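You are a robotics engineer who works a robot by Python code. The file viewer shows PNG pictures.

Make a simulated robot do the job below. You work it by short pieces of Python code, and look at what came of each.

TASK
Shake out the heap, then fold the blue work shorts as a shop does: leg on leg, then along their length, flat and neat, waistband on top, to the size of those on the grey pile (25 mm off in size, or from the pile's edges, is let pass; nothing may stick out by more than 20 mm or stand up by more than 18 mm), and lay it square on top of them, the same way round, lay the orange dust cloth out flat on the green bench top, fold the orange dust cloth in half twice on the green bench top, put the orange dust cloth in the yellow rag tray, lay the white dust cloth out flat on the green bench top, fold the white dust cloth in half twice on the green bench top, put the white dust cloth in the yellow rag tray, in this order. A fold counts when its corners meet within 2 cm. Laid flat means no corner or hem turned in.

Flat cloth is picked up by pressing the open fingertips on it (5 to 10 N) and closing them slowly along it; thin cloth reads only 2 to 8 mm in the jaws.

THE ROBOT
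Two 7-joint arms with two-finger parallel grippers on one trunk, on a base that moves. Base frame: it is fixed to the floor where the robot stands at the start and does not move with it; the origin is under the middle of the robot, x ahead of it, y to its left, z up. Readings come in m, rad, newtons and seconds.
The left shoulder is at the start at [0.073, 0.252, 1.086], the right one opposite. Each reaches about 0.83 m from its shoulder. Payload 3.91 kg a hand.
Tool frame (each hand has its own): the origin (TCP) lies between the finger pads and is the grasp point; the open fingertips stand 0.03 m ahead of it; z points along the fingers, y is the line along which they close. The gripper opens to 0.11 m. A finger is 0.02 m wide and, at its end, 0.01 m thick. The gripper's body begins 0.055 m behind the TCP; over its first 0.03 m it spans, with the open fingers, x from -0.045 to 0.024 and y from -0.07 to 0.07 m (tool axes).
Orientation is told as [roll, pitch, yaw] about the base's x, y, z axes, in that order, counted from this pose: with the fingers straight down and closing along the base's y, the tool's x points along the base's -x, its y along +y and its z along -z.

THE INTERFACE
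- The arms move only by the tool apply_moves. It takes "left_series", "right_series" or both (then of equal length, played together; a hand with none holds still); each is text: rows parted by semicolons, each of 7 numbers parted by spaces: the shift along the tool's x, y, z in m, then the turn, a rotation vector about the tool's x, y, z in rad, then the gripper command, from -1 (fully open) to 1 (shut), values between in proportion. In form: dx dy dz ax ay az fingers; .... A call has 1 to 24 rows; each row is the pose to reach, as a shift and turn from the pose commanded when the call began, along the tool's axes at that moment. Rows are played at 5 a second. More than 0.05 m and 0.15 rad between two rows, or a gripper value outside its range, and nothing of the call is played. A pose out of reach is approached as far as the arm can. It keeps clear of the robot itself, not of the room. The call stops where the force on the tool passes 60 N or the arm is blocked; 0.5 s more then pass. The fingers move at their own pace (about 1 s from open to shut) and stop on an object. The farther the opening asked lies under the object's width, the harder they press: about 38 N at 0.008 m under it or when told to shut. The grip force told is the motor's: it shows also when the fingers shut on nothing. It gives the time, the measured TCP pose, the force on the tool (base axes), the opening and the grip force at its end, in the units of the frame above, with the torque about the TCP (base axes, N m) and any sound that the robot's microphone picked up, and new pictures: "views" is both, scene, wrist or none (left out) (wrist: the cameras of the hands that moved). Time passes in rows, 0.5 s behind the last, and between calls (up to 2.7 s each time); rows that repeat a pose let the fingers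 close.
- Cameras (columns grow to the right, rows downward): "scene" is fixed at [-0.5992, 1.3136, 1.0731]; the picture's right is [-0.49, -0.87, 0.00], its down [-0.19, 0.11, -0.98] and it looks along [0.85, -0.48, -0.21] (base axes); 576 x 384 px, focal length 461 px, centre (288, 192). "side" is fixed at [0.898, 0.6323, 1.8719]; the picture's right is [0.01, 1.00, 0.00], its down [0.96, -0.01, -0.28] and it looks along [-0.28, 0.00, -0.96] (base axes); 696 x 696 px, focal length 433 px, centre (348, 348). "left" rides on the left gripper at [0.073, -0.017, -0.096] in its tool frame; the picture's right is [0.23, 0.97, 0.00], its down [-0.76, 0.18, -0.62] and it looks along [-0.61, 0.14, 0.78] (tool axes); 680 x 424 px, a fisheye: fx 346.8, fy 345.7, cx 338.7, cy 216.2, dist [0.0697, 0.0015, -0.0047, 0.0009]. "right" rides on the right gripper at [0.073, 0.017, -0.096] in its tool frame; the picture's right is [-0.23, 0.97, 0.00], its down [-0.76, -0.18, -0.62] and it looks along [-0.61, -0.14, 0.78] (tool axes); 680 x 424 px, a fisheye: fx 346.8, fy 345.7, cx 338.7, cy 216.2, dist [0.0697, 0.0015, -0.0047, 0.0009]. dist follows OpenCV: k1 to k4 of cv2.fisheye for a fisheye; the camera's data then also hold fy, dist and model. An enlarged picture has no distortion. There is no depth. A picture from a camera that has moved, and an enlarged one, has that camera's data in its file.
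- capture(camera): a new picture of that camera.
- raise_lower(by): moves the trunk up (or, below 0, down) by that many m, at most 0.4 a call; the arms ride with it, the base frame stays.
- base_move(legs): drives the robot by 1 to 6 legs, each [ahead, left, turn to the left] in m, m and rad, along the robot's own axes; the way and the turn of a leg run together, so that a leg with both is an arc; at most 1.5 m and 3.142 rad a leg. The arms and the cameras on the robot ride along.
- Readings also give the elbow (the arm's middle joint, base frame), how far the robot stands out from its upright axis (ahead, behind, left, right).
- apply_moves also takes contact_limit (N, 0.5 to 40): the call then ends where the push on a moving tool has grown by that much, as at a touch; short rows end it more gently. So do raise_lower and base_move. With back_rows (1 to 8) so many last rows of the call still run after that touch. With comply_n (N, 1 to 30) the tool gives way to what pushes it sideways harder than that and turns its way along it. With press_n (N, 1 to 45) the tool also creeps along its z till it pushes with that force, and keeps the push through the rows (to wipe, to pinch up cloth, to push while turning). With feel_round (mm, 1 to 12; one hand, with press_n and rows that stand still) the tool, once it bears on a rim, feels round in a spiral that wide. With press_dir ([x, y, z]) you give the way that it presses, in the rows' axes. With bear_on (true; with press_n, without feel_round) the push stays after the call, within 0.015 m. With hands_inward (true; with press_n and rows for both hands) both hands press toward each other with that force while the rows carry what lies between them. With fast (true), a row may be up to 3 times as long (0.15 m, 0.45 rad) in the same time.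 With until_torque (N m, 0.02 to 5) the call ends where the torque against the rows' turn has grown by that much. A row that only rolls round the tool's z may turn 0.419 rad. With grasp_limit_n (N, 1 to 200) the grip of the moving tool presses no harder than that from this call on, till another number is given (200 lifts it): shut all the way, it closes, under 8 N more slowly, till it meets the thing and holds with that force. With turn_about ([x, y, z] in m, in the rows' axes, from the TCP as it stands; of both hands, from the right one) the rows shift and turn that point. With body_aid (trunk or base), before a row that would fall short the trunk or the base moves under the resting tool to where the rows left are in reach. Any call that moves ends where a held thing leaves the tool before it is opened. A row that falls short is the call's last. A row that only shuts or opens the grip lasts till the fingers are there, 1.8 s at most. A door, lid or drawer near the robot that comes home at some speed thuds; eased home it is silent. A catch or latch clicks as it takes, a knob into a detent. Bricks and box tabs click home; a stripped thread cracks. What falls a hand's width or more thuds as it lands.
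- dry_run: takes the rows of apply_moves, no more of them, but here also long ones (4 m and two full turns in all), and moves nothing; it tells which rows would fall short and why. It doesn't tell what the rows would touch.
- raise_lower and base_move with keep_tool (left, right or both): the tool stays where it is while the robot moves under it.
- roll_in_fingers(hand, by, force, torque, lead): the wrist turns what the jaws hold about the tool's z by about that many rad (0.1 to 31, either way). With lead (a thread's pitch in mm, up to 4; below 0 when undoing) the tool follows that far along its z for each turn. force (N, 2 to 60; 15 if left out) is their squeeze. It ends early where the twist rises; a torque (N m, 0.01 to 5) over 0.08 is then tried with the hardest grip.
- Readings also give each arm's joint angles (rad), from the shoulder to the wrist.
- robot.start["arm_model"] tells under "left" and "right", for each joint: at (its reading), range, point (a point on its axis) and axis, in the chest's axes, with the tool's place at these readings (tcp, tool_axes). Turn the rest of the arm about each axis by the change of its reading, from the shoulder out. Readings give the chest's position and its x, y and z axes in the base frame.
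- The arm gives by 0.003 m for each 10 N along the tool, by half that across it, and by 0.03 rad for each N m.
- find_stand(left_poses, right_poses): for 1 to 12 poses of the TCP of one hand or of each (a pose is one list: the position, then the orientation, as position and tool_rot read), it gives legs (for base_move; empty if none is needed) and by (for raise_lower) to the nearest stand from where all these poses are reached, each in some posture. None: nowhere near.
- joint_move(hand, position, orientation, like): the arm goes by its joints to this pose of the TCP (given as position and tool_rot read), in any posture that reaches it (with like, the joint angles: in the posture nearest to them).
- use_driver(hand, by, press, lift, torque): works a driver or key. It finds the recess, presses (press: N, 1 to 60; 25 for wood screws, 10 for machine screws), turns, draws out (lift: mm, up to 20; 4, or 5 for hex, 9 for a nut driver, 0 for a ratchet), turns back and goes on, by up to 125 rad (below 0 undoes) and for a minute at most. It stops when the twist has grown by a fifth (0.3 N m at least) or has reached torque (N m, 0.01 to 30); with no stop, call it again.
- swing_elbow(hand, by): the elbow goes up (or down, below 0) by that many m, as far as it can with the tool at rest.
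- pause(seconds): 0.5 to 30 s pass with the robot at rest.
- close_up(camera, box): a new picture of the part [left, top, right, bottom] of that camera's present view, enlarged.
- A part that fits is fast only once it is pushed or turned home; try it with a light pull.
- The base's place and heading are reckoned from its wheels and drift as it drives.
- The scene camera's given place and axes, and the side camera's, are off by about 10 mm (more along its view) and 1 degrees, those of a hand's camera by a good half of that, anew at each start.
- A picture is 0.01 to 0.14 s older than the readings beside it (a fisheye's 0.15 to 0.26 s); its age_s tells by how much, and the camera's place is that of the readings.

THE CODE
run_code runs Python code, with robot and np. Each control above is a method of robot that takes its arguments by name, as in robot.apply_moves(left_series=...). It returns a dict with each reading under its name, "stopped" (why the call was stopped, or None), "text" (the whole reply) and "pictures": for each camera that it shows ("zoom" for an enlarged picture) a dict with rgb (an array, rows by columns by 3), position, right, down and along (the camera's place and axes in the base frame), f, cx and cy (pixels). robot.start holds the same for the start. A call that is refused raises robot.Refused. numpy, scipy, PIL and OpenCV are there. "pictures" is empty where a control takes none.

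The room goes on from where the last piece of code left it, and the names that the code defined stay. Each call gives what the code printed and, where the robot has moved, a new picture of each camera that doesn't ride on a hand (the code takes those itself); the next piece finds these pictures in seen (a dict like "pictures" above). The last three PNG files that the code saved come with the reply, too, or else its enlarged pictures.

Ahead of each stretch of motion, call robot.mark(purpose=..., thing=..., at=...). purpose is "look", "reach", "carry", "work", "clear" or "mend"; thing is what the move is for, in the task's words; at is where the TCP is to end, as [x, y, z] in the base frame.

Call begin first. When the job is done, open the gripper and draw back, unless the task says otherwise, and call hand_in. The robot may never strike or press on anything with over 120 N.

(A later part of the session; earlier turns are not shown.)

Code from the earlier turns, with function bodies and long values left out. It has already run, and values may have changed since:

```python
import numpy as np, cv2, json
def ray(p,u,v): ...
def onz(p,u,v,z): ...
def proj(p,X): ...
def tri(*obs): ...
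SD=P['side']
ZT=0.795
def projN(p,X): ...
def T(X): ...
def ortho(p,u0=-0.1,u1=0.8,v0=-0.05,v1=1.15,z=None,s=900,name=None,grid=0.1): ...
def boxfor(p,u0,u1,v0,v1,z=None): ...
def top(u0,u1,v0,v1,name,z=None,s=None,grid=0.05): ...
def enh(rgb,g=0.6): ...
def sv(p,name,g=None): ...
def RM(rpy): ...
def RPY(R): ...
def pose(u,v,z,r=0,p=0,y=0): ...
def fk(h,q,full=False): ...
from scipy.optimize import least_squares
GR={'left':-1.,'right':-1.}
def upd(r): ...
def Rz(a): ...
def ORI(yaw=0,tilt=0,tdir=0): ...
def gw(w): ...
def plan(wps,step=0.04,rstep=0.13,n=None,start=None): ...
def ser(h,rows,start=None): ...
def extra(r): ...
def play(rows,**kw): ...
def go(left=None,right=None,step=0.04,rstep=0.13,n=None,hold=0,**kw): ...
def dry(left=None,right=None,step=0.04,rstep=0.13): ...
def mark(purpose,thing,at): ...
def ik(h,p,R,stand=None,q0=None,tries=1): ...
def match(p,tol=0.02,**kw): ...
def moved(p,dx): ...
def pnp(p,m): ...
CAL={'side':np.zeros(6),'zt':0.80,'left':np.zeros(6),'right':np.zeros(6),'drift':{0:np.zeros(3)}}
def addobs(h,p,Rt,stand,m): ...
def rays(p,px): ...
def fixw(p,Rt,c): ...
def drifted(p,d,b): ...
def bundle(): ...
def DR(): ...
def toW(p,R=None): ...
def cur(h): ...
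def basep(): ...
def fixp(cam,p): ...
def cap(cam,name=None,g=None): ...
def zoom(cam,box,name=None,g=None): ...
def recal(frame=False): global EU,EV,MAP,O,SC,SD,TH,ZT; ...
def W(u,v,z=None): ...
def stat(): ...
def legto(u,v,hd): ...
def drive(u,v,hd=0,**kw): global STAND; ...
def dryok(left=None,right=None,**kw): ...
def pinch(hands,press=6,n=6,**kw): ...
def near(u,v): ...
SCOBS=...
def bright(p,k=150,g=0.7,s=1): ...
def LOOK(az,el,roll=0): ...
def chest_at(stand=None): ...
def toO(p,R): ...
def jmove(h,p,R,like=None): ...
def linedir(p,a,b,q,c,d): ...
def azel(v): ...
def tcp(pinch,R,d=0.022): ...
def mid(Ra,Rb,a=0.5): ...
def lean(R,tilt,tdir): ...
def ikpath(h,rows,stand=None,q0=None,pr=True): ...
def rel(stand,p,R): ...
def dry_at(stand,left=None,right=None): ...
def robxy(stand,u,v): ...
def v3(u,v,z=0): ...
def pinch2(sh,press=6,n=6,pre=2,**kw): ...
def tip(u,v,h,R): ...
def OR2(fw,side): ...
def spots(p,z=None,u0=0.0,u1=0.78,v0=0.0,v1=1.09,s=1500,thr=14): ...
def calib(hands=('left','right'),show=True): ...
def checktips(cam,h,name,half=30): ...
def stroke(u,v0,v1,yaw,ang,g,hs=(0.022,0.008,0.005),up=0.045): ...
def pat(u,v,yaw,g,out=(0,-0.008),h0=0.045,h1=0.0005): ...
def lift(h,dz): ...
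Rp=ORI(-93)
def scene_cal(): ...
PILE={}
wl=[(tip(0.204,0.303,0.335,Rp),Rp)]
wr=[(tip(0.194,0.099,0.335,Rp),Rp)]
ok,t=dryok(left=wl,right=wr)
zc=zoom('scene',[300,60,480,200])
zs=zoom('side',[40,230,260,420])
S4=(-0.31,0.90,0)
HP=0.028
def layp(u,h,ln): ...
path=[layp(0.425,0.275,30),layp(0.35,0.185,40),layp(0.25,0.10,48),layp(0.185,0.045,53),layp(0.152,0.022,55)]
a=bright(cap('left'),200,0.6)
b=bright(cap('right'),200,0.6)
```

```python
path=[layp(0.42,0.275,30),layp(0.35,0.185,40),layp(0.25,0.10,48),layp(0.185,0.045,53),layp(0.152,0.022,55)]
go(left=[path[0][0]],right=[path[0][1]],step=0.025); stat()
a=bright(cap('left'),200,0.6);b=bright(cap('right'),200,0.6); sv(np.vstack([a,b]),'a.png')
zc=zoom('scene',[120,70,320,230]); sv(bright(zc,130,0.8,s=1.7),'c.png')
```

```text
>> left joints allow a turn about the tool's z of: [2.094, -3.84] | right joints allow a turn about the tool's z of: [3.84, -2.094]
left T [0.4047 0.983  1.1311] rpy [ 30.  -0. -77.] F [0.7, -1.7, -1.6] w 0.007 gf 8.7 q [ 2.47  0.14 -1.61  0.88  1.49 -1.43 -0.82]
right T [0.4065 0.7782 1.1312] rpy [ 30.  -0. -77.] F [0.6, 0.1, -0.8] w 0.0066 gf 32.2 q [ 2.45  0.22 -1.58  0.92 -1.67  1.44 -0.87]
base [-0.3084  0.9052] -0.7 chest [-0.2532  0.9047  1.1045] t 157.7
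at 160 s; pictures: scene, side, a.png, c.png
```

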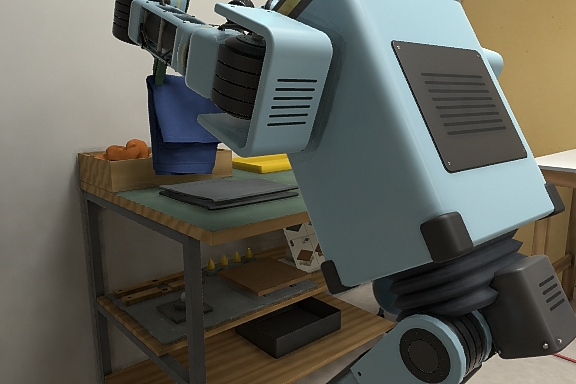

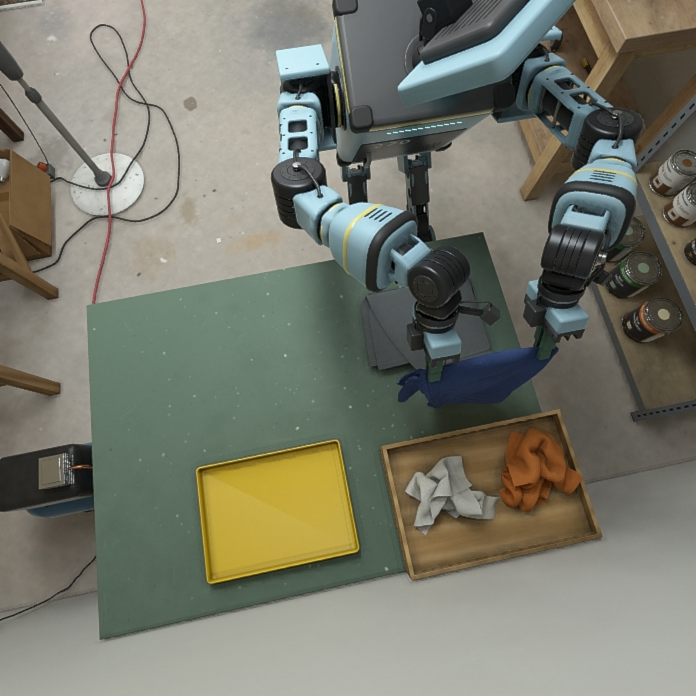

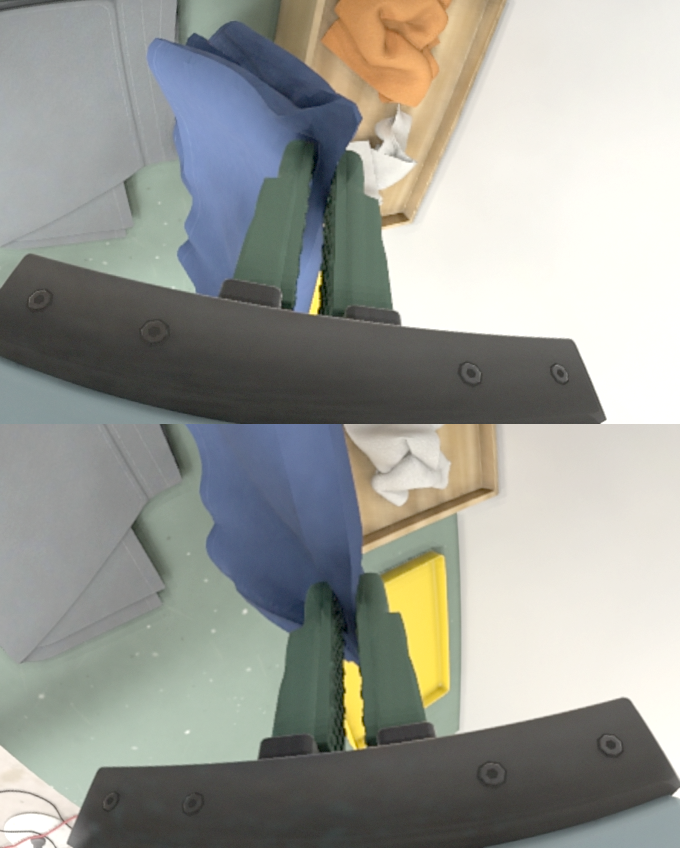

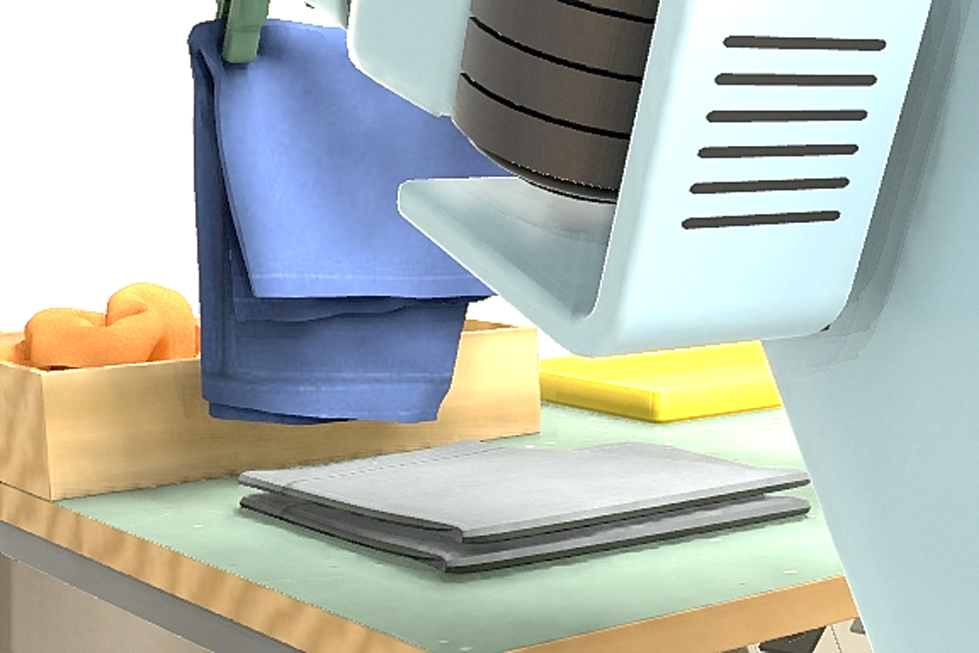

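```python
go(left=[p[0] for p in path[1:4]],right=[p[1] for p in path[1:4]],step=0.02); stat()
a=bright(cap('left'),200,0.6);b=bright(cap('right'),200,0.6); sv(np.vstack([a,b]),'a.png')
zc=zoom('scene',[140,130,320,230]); sv(bright(zc,130,0.8,s=1.7),'c.png')
top(0.02,0.48,0.64,1.1,'b.png',z=ZT+0.04);
```

```text
>> left joints allow a turn about the tool's z of: [4.189, -4.189] | right joints allow a turn about the tool's z of: [2.967, -4.014]
left T [0.1627 0.9832 0.8895] rpy [ 53.   0. -77.] F [0.9, -0.4, -0.6] w 0.0069 gf 8.8 q [ 2.2   0.41 -2.    2.32  0.52 -1.64  0.49]
right T [0.1611 0.7795 0.8903] rpy [ 53.   1. -77.] F [0.2, 0.3, -0.3] w 0.0065 gf 31.4 q [ 2.14  0.6  -1.96  2.39 -2.72  1.59  0.37]
base [-0.3085  0.9052] -0.7 chest [-0.2532  0.9039  1.1059] t 166.3
at 166 s; pictures: scene, side, a.png, c.png, b.png
```

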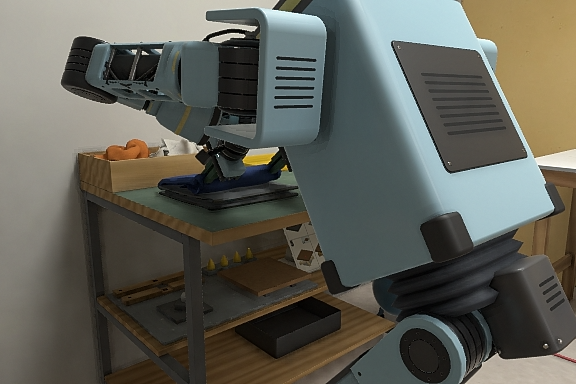

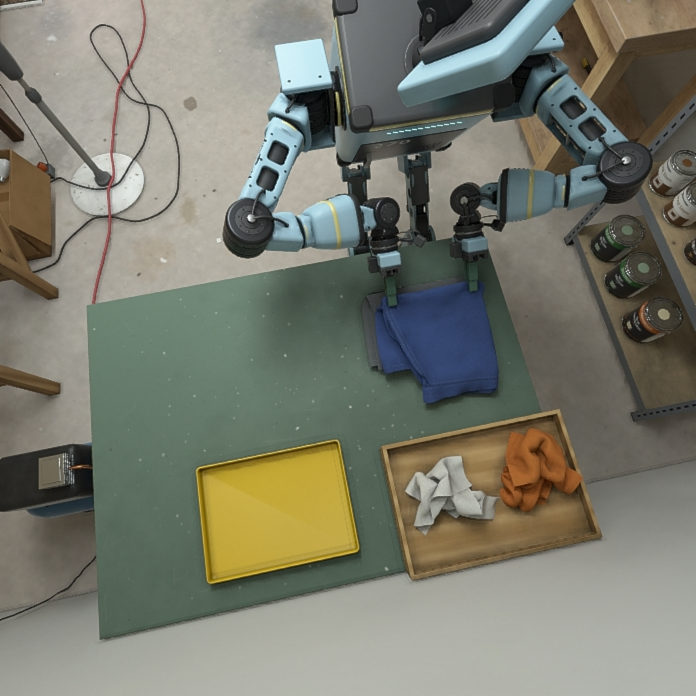

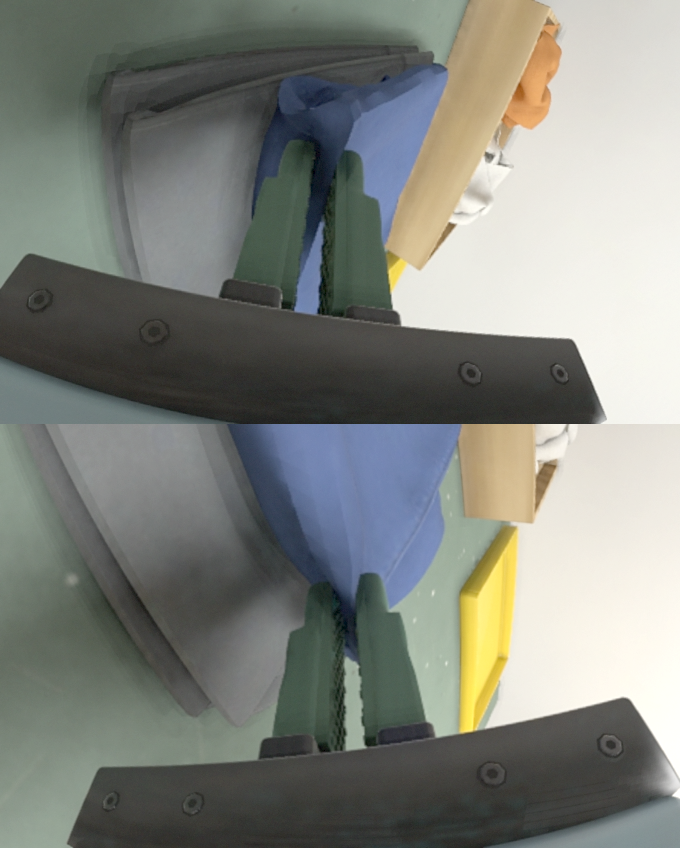

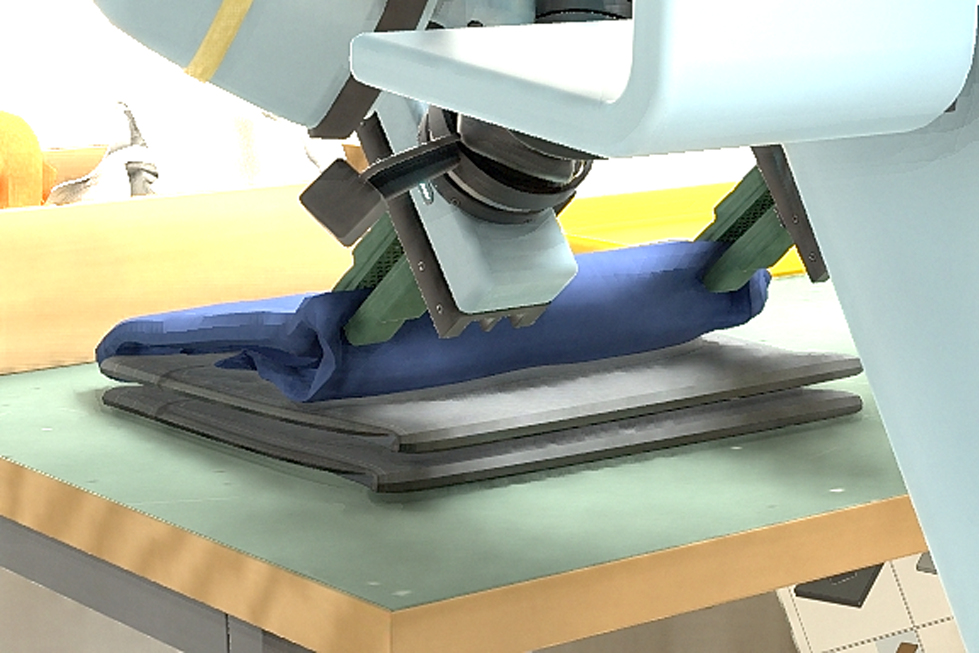

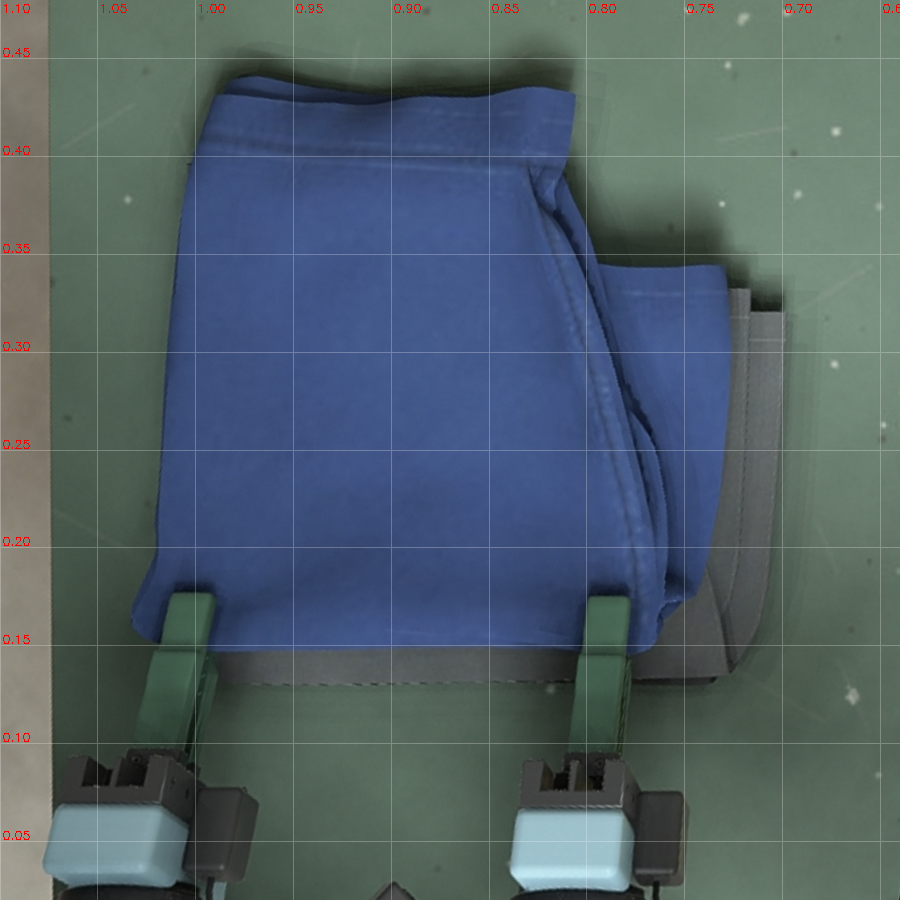

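```python
R55=lean(ORI(-90),52,0)
wl=[(tip(0.152,0.968,HP+0.024,R55),R55)]; wr=[(tip(0.150,0.764,HP+0.024,R55),R55)]
ok,t=dryok(left=wl,right=wr); print(t[:300])
if ok:
    go(left=wl,right=wr,step=0.012); stat()
    a=bright(cap('left'),200,0.6);b=bright(cap('right'),200,0.6); sv(np.vstack([a,b]),'a.png')
    zc=zoom('scene',[140,130,320,230]); sv(bright(zc,130,0.8,s=1.7),'c.png')
    top(0.02,0.48,0.64,1.1,'b.png',z=ZT+0.045);
```

```text
every row is in reach
>> left joints allow a turn about the tool's z of: [2.443, -4.189] | right joints allow a turn about the tool's z of: [2.793, -4.014]
left T [0.1287 0.9667 0.872 ] rpy [ 52.   0. -77.] F [0.3, 0.0, -0.1] w 0.0069 gf 8.3 q [ 2.13  0.32 -2.01  2.34  0.51 -1.74  0.56]
right T [0.1264 0.7628 0.8712] rpy [ 53.  -0. -77.] F [0.3, 2.0, -0.7] w 0.0065 gf 31.1 q [ 2.08  0.63 -2.03  2.48 -2.81  1.66  0.41]
base [-0.3084  0.9052] -0.7 chest [-0.2532  0.9045  1.1071] t 167.5
at 168 s; pictures: scene, side, a.png, c.png, b.png
```

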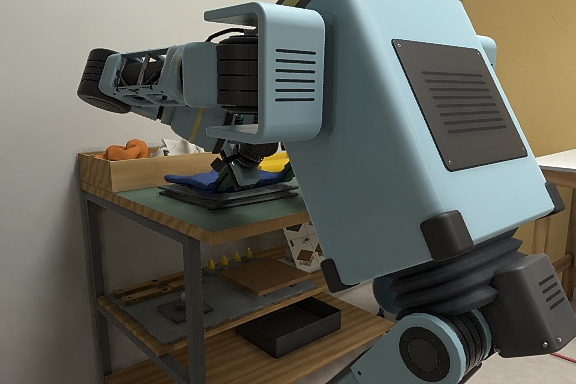

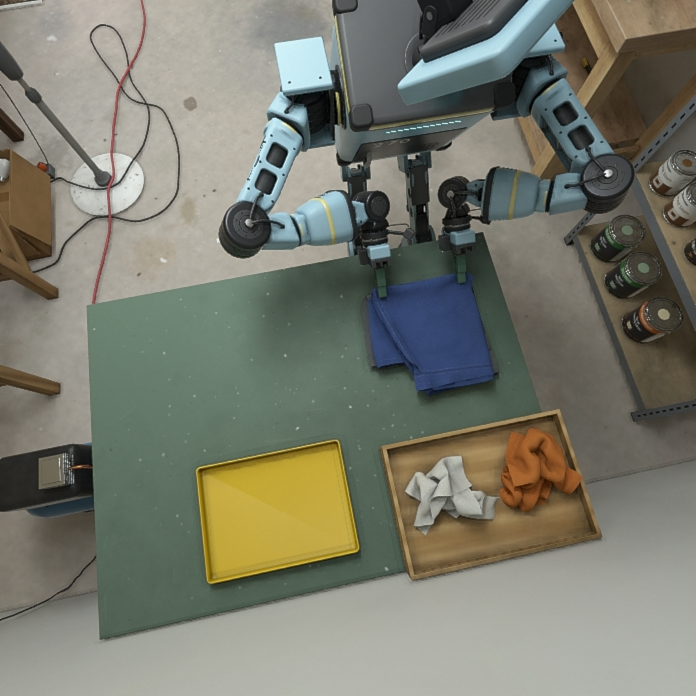

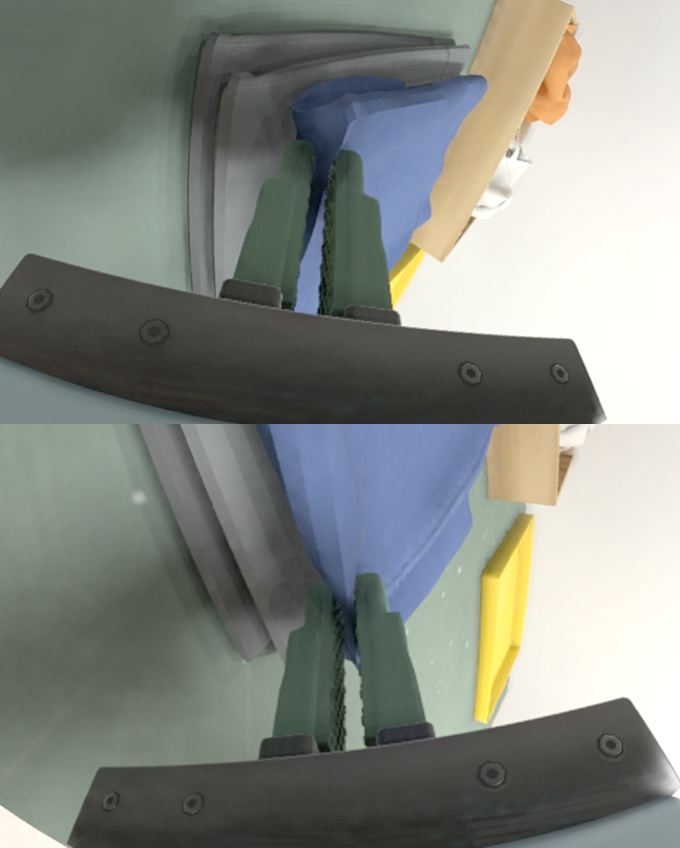

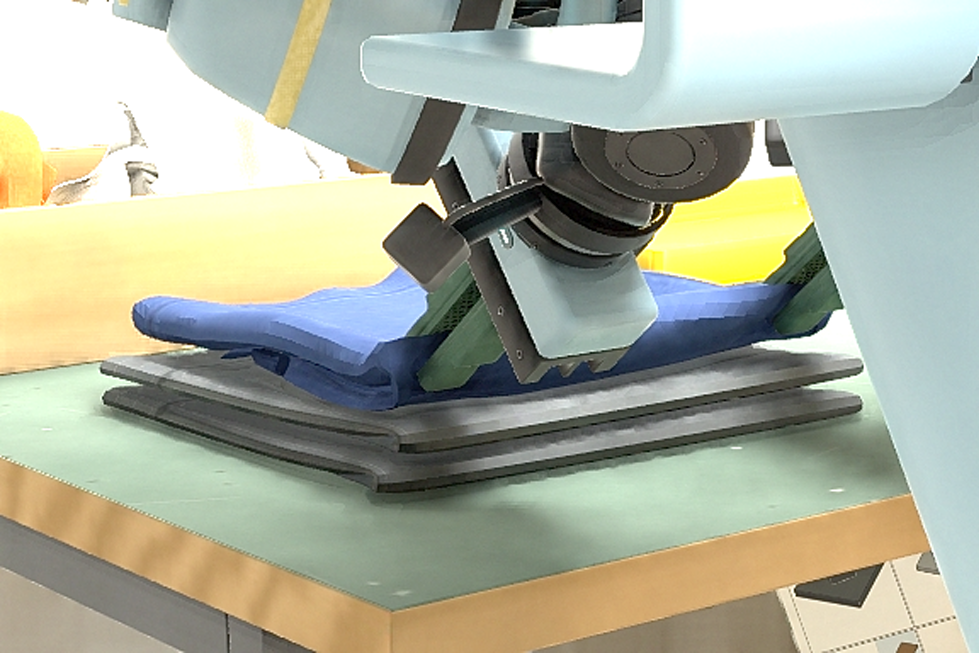

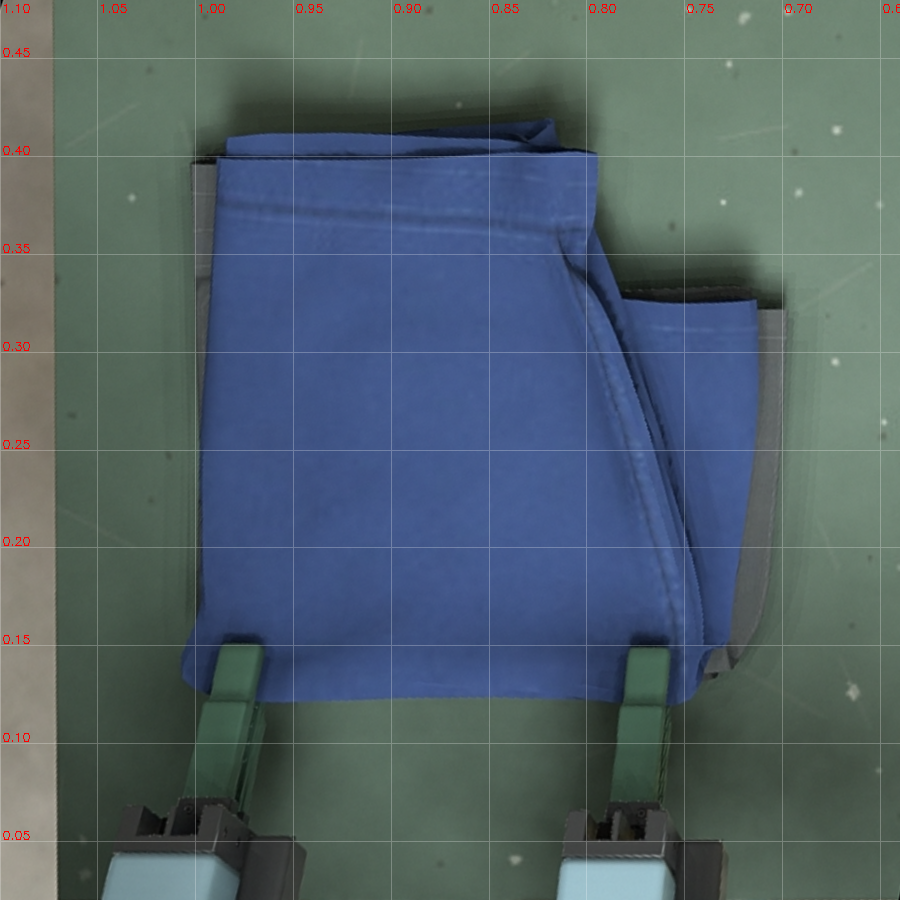

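```python
wl=[(tip(0.145,0.976,HP+0.019,R55),R55)]; wr=[(tip(0.143,0.772,HP+0.019,R55),R55)]
g=gw(0.024)
def outp(u,v): return [(tip(u,v,HP+0.022,R55),R55,g),(tip(u-0.038,v,HP+0.026,R55),R55,g),(tip(u-0.045,v,HP+0.08,lean(ORI(-90),30,0)),lean(ORI(-90),30,0),g)]
ol=outp(0.145,0.976); orr=outp(0.143,0.772)
ok,t=dryok(left=wl+ol,right=wr+orr); print(t[:400])
```

```text
right hand would fall short: row 2, 3, 4, 5 (row 2: joint 4 at its end (1 is at the shoulder); short by 0.03 m and 0.0 rad; another posture of the arm reaches the last pose; with body_aid the robot looks for a place from which the rows are in reach)
at 168 s; pictures: scene, side
```

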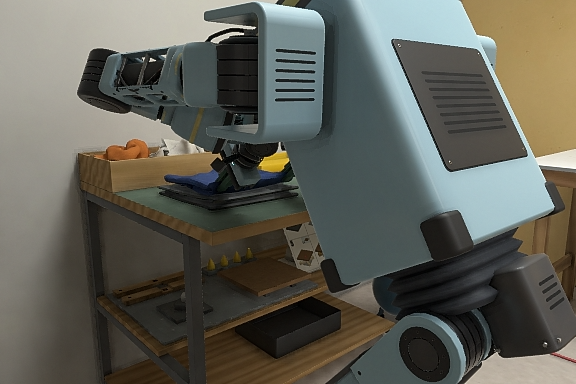

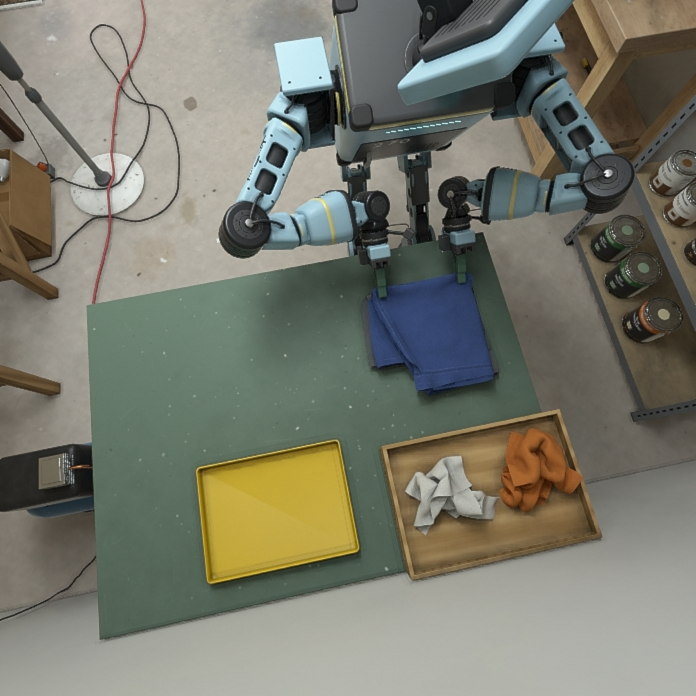

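```python
LN=lambda a: lean(ORI(-90),a,0)
wl=[(tip(0.145,0.976,HP+0.019,LN(50)),LN(50))]; wr=[(tip(0.143,0.772,HP+0.019,LN(50)),LN(50))]
def outp(u,v): return [(tip(u-0.018,v,HP+0.024,LN(43)),LN(43),g),(tip(u-0.04,v,HP+0.026,LN(34)),LN(34),g),(tip(u-0.045,v,HP+0.085,LN(8)),LN(8),g)]
ol=outp(0.145,0.976); orr=outp(0.143,0.772)
ok,t=dryok(left=wl+ol,right=wr+orr); print(t[:400])
if ok:
    go(left=wl,right=wr,n=3)
    mark('clear','blue work shorts',ol[-1][0])
    GR['left']=GR['right']=g
    rows=plan({'left':ol,'right':orr},step=0.018)
    for h in rows: p,R=cur(h); rows[h]=[(p+[0,0,0.004],R,g)]*3+rows[h]
    play(rows); stat()
    a=bright(cap('left'),200,0.6);b=bright(cap('right'),200,0.6); sv(np.vstack([a,b]),'a.png')
    zc=zoom('scene',[140,130,320,230]); sv(bright(zc,130,0.8,s=1.7),'c.png')
    top(0.02,0.48,0.64,1.1,'b.png',z=ZT+0.045);
```

```text
every row is in reach
>> left joints allow a turn about the tool's z of: [2.618, -4.189] | right joints allow a turn about the tool's z of: [2.793, -4.014]
>> left joints allow a turn about the tool's z of: [2.967, -2.793] | right joints allow a turn about the tool's z of: [2.967, -2.967]
left T [0.0966 0.9755 0.9464] rpy [  8.  -0. -77.] F [-0.1, 0.3, -0.3] w 0.0241 gf 0.1 q [ 2.25  0.49 -1.59  2.16  1.57 -1.55  0.11]
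right T [0.0948 0.7731 0.9447] rpy [  8.   0. -77.] F [-0.2, -0.7, 0.7] w 0.0237 gf 0.0 q [ 2.28  0.67 -1.63  2.25 -1.57  1.52 -0.  ]
base [-0.3085  0.9052] -0.7 chest [-0.2531  0.905   1.1038] t 170.9
at 171 s; pictures: scene, side, a.png, c.png, b.png
```

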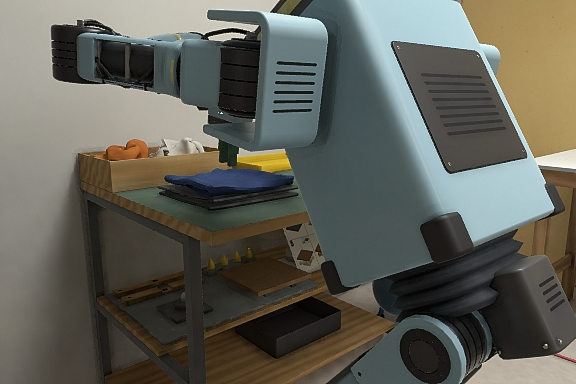

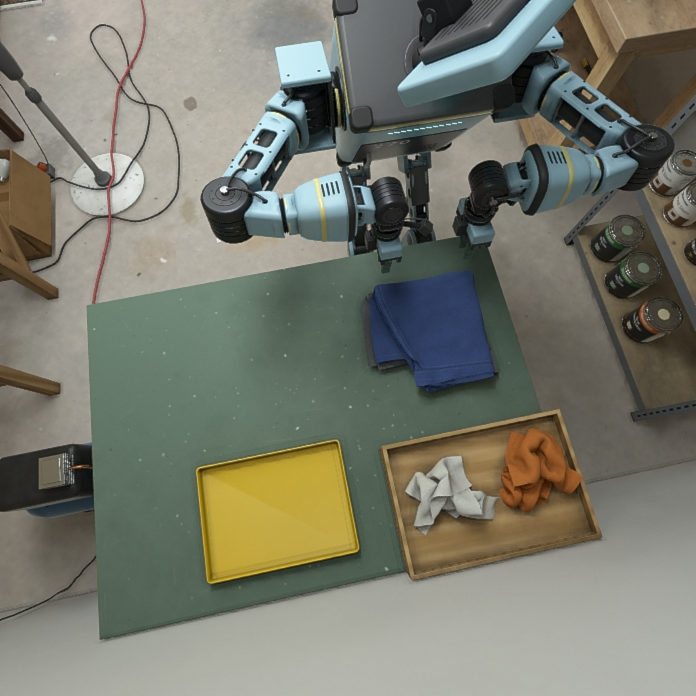

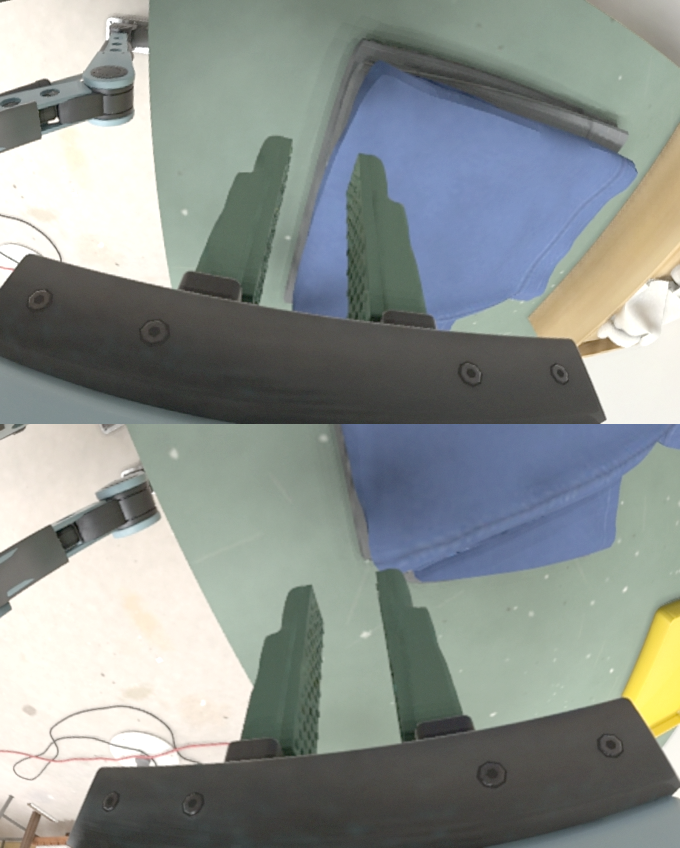

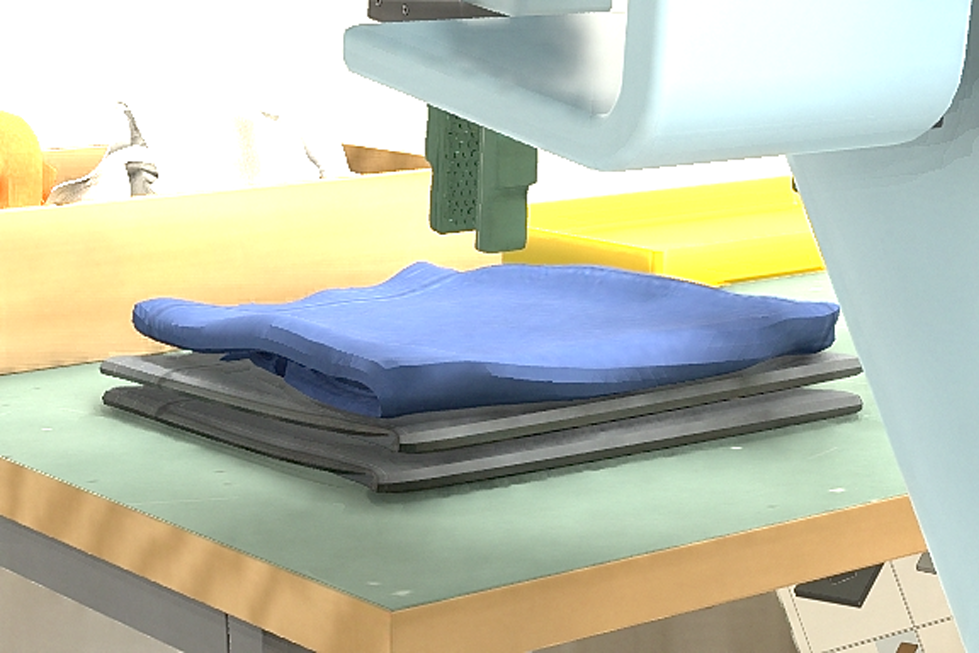

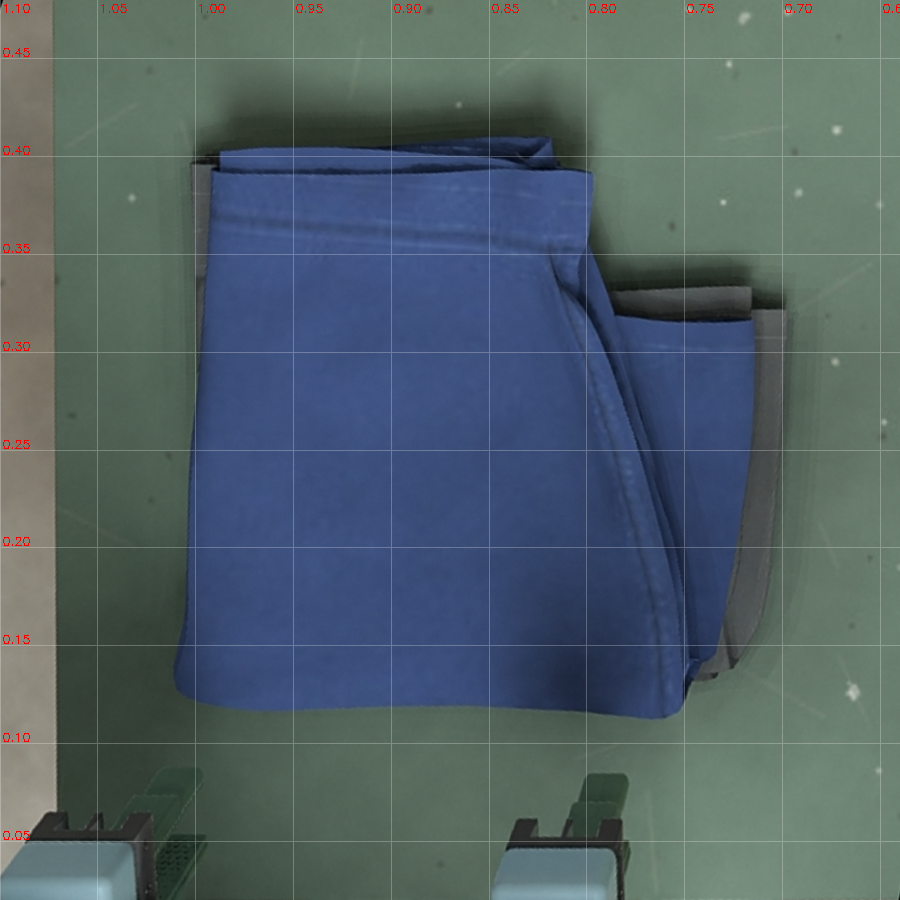

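```python
def hgt(zc,px,u,v,h0=0.045,s=1.7):
    o,d=ray(SD,*projN(SD,W(u,v,ZT+h0))); q=projN(SD,W(u,v,ZT+h0))
    X,e=tri((SD,*q),(zc,px[0]/s,px[1]/s)); t=T(X); return np.round([t[0],t[1],t[2]-ZT-HP,e[0]*2],4)
for nm,px,u,v in[('waistL top',(150,298),0.392,0.985),('waistR top',(420,262),0.392,0.80),('flange',(580,265),0.27,0.785),('foldR',(835,305),0.118,0.755),('foldL top',(390,368),0.13,1.005),('left mid',(275,312),0.25,0.995),('fold mid',(640,362),0.122,0.88)]:
    print(nm,hgt(zc,px,u,v))
zc2=zoom('scene',[155,160,245,215]); sv(bright(zc2,90,0.8,s=1.8),'a.png')
zl=zoom('left',[330,30,660,330]); sv(bright(zl,150,0.9),'b.png')
zs=zoom('side',[395,345,455,405]); sv(bright(zs,110,0.9),'c.png')
```

```text
waistL top [0.3933 0.9807 0.027  0.0012]
waistR top [0.3977 0.805  0.026  0.016 ]
flange [0.2784 0.7857 0.0366 0.0106]
foldR [0.1234 0.7526 0.0307 0.0009]
foldL top [0.1355 0.9996 0.0307 0.0002]
left mid [0.2559 0.9865 0.0381 0.0009]
fold mid [0.1214 0.8776 0.019  0.0046]
at 171 s; pictures: a.png, b.png, c.png
```

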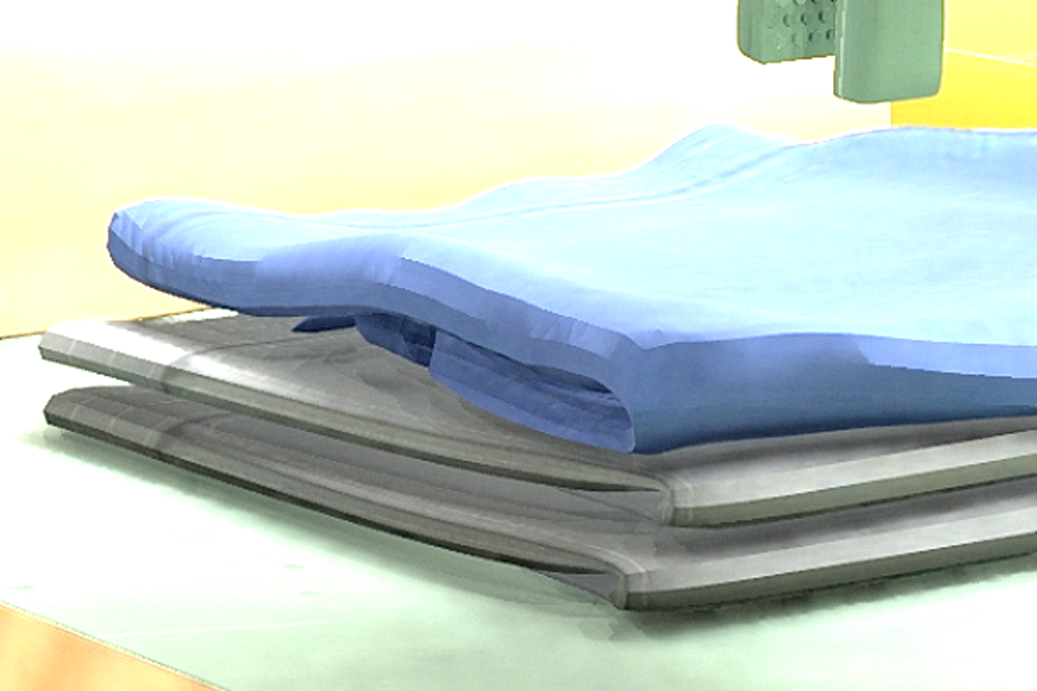

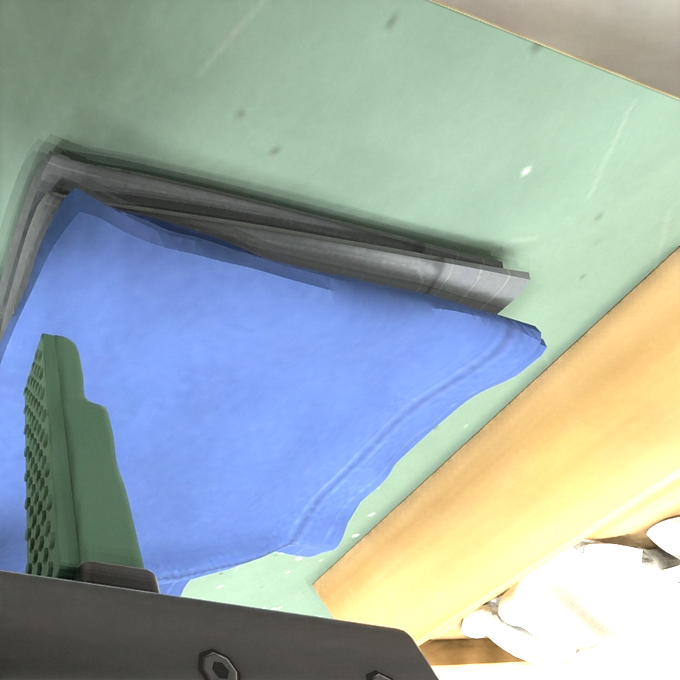

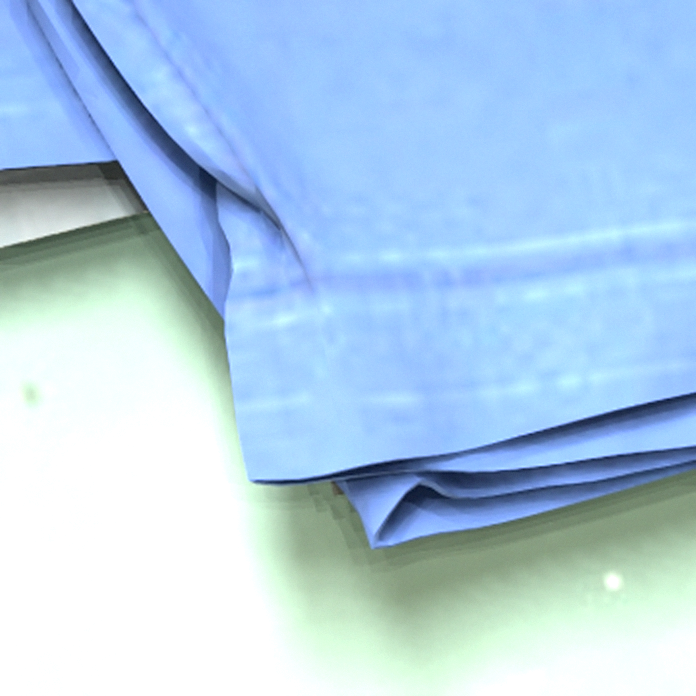

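```python
for px in[(630,448),(432,376),(432,338),(357,330),(295,330),(215,306)]:
    print(px,[np.round(T(onz(zc2,px[0]/1.8,px[1]/1.8,ZT+HP+h))[:2],3) for h in(-0.003,0.003,0.01,0.018)])
zc3=zoom('scene',[172,172,222,205]); sv(bright(zc3,70,0.8,s=1.8),'a.png')
zs=zoom('side',[355,275,425,380]); sv(bright(zs,110,0.9),'c.png')
```

```text
(630, 448) [array([0.19 , 0.972]), array([0.166, 0.987]), array([0.138, 1.004]), array([0.106, 1.024])]
(432, 376) [array([0.287, 0.964]), array([0.261, 0.979]), array([0.231, 0.996]), array([0.196, 1.016])]
(432, 338) [array([0.327, 0.941]), array([0.3  , 0.957]), array([0.269, 0.975]), array([0.232, 0.995])]
(357, 330) [array([0.349, 0.949]), array([0.321, 0.965]), array([0.288, 0.982]), array([0.251, 1.003])]
(295, 330) [array([0.359, 0.96 ]), array([0.331, 0.975]), array([0.298, 0.993]), array([0.261, 1.013])]
(215, 306) [array([0.4 , 0.96]), array([0.371, 0.975]), array([0.337, 0.992]), array([0.298, 1.012])]
at 171 s; pictures: a.png, c.png
```

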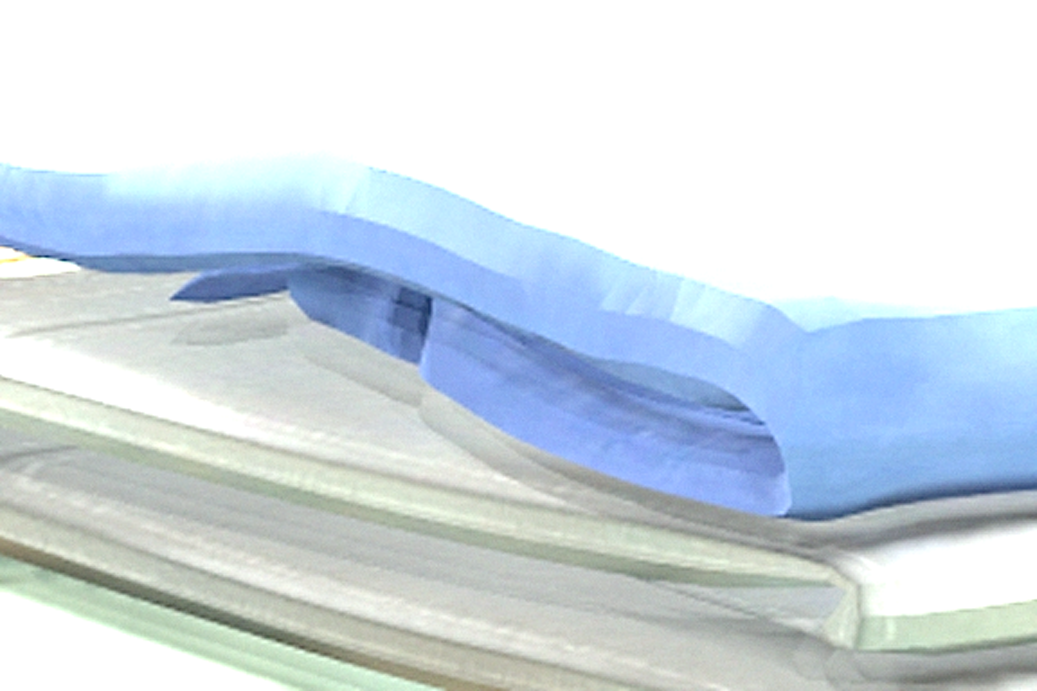

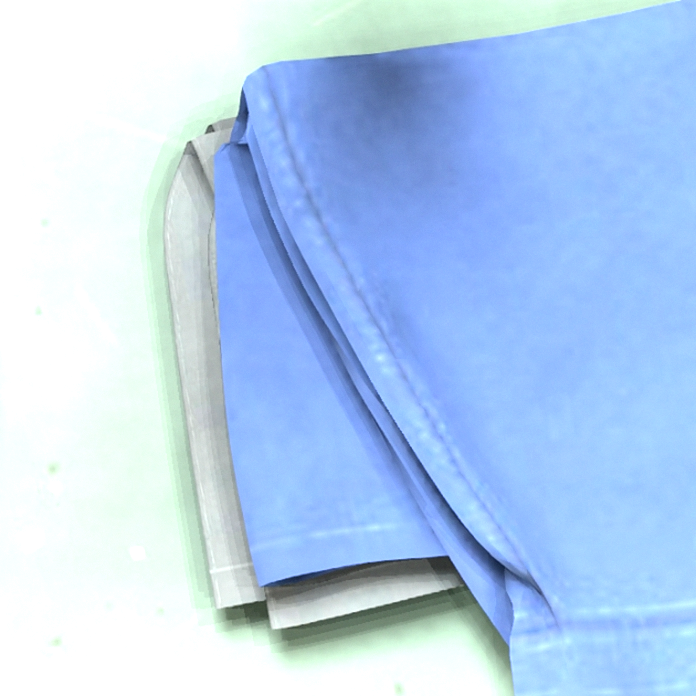

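```python
Rk=ORI(-90,50,-90)
wl=[(tip(0.18,1.03,HP+0.085,ORI(-90,25,-90)),ORI(-90,25,-90),gw(0.07)),(tip(0.26,1.035,HP+0.02,Rk),Rk,gw(0.105))]
ok,t=dryok(left=wl); print(t[:300])
if ok:
    mark('look','blue work shorts',wl[-1][0])
    go(left=wl); stat()
    pL=cap('left'); sv(np.rot90(bright(pL,170,0.7,1.5),2),'a.png')
    c=projN(pL,W(0.27,0.985,ZT+HP+0.012)); print(c)
    zl=zoom('left',[c[0]-130,max(0,c[1]-80),c[0]+130,c[1]+80]); sv(np.rot90(bright(zl,120,0.7,1.4),2),'b.png')
```

```text
every row is in reach
>> left joints allow a turn about the tool's z of: [1.92, -4.538]
left T [0.2567 1.0613 0.8669] rpy [  0. -50. -77.] F [0.6, -0.7, -0.1] w 0.1047 gf 0.0 q [ 1.7   0.81 -1.29  1.52  2.05 -1.04 -1.11]
right T [0.0944 0.773  0.9443] rpy [  8.   0. -77.] F [0.9, 0.7, 0.6] w 0.0237 gf 0.1 q [ 2.27  0.67 -1.64  2.25 -1.58  1.52 -0.  ]
base [-0.3085  0.9052] -0.7 chest [-0.2552  0.9045  1.1071] t 172.8
[337.2245 175.7325]
at 173 s; pictures: scene, side, a.png, b.png
```

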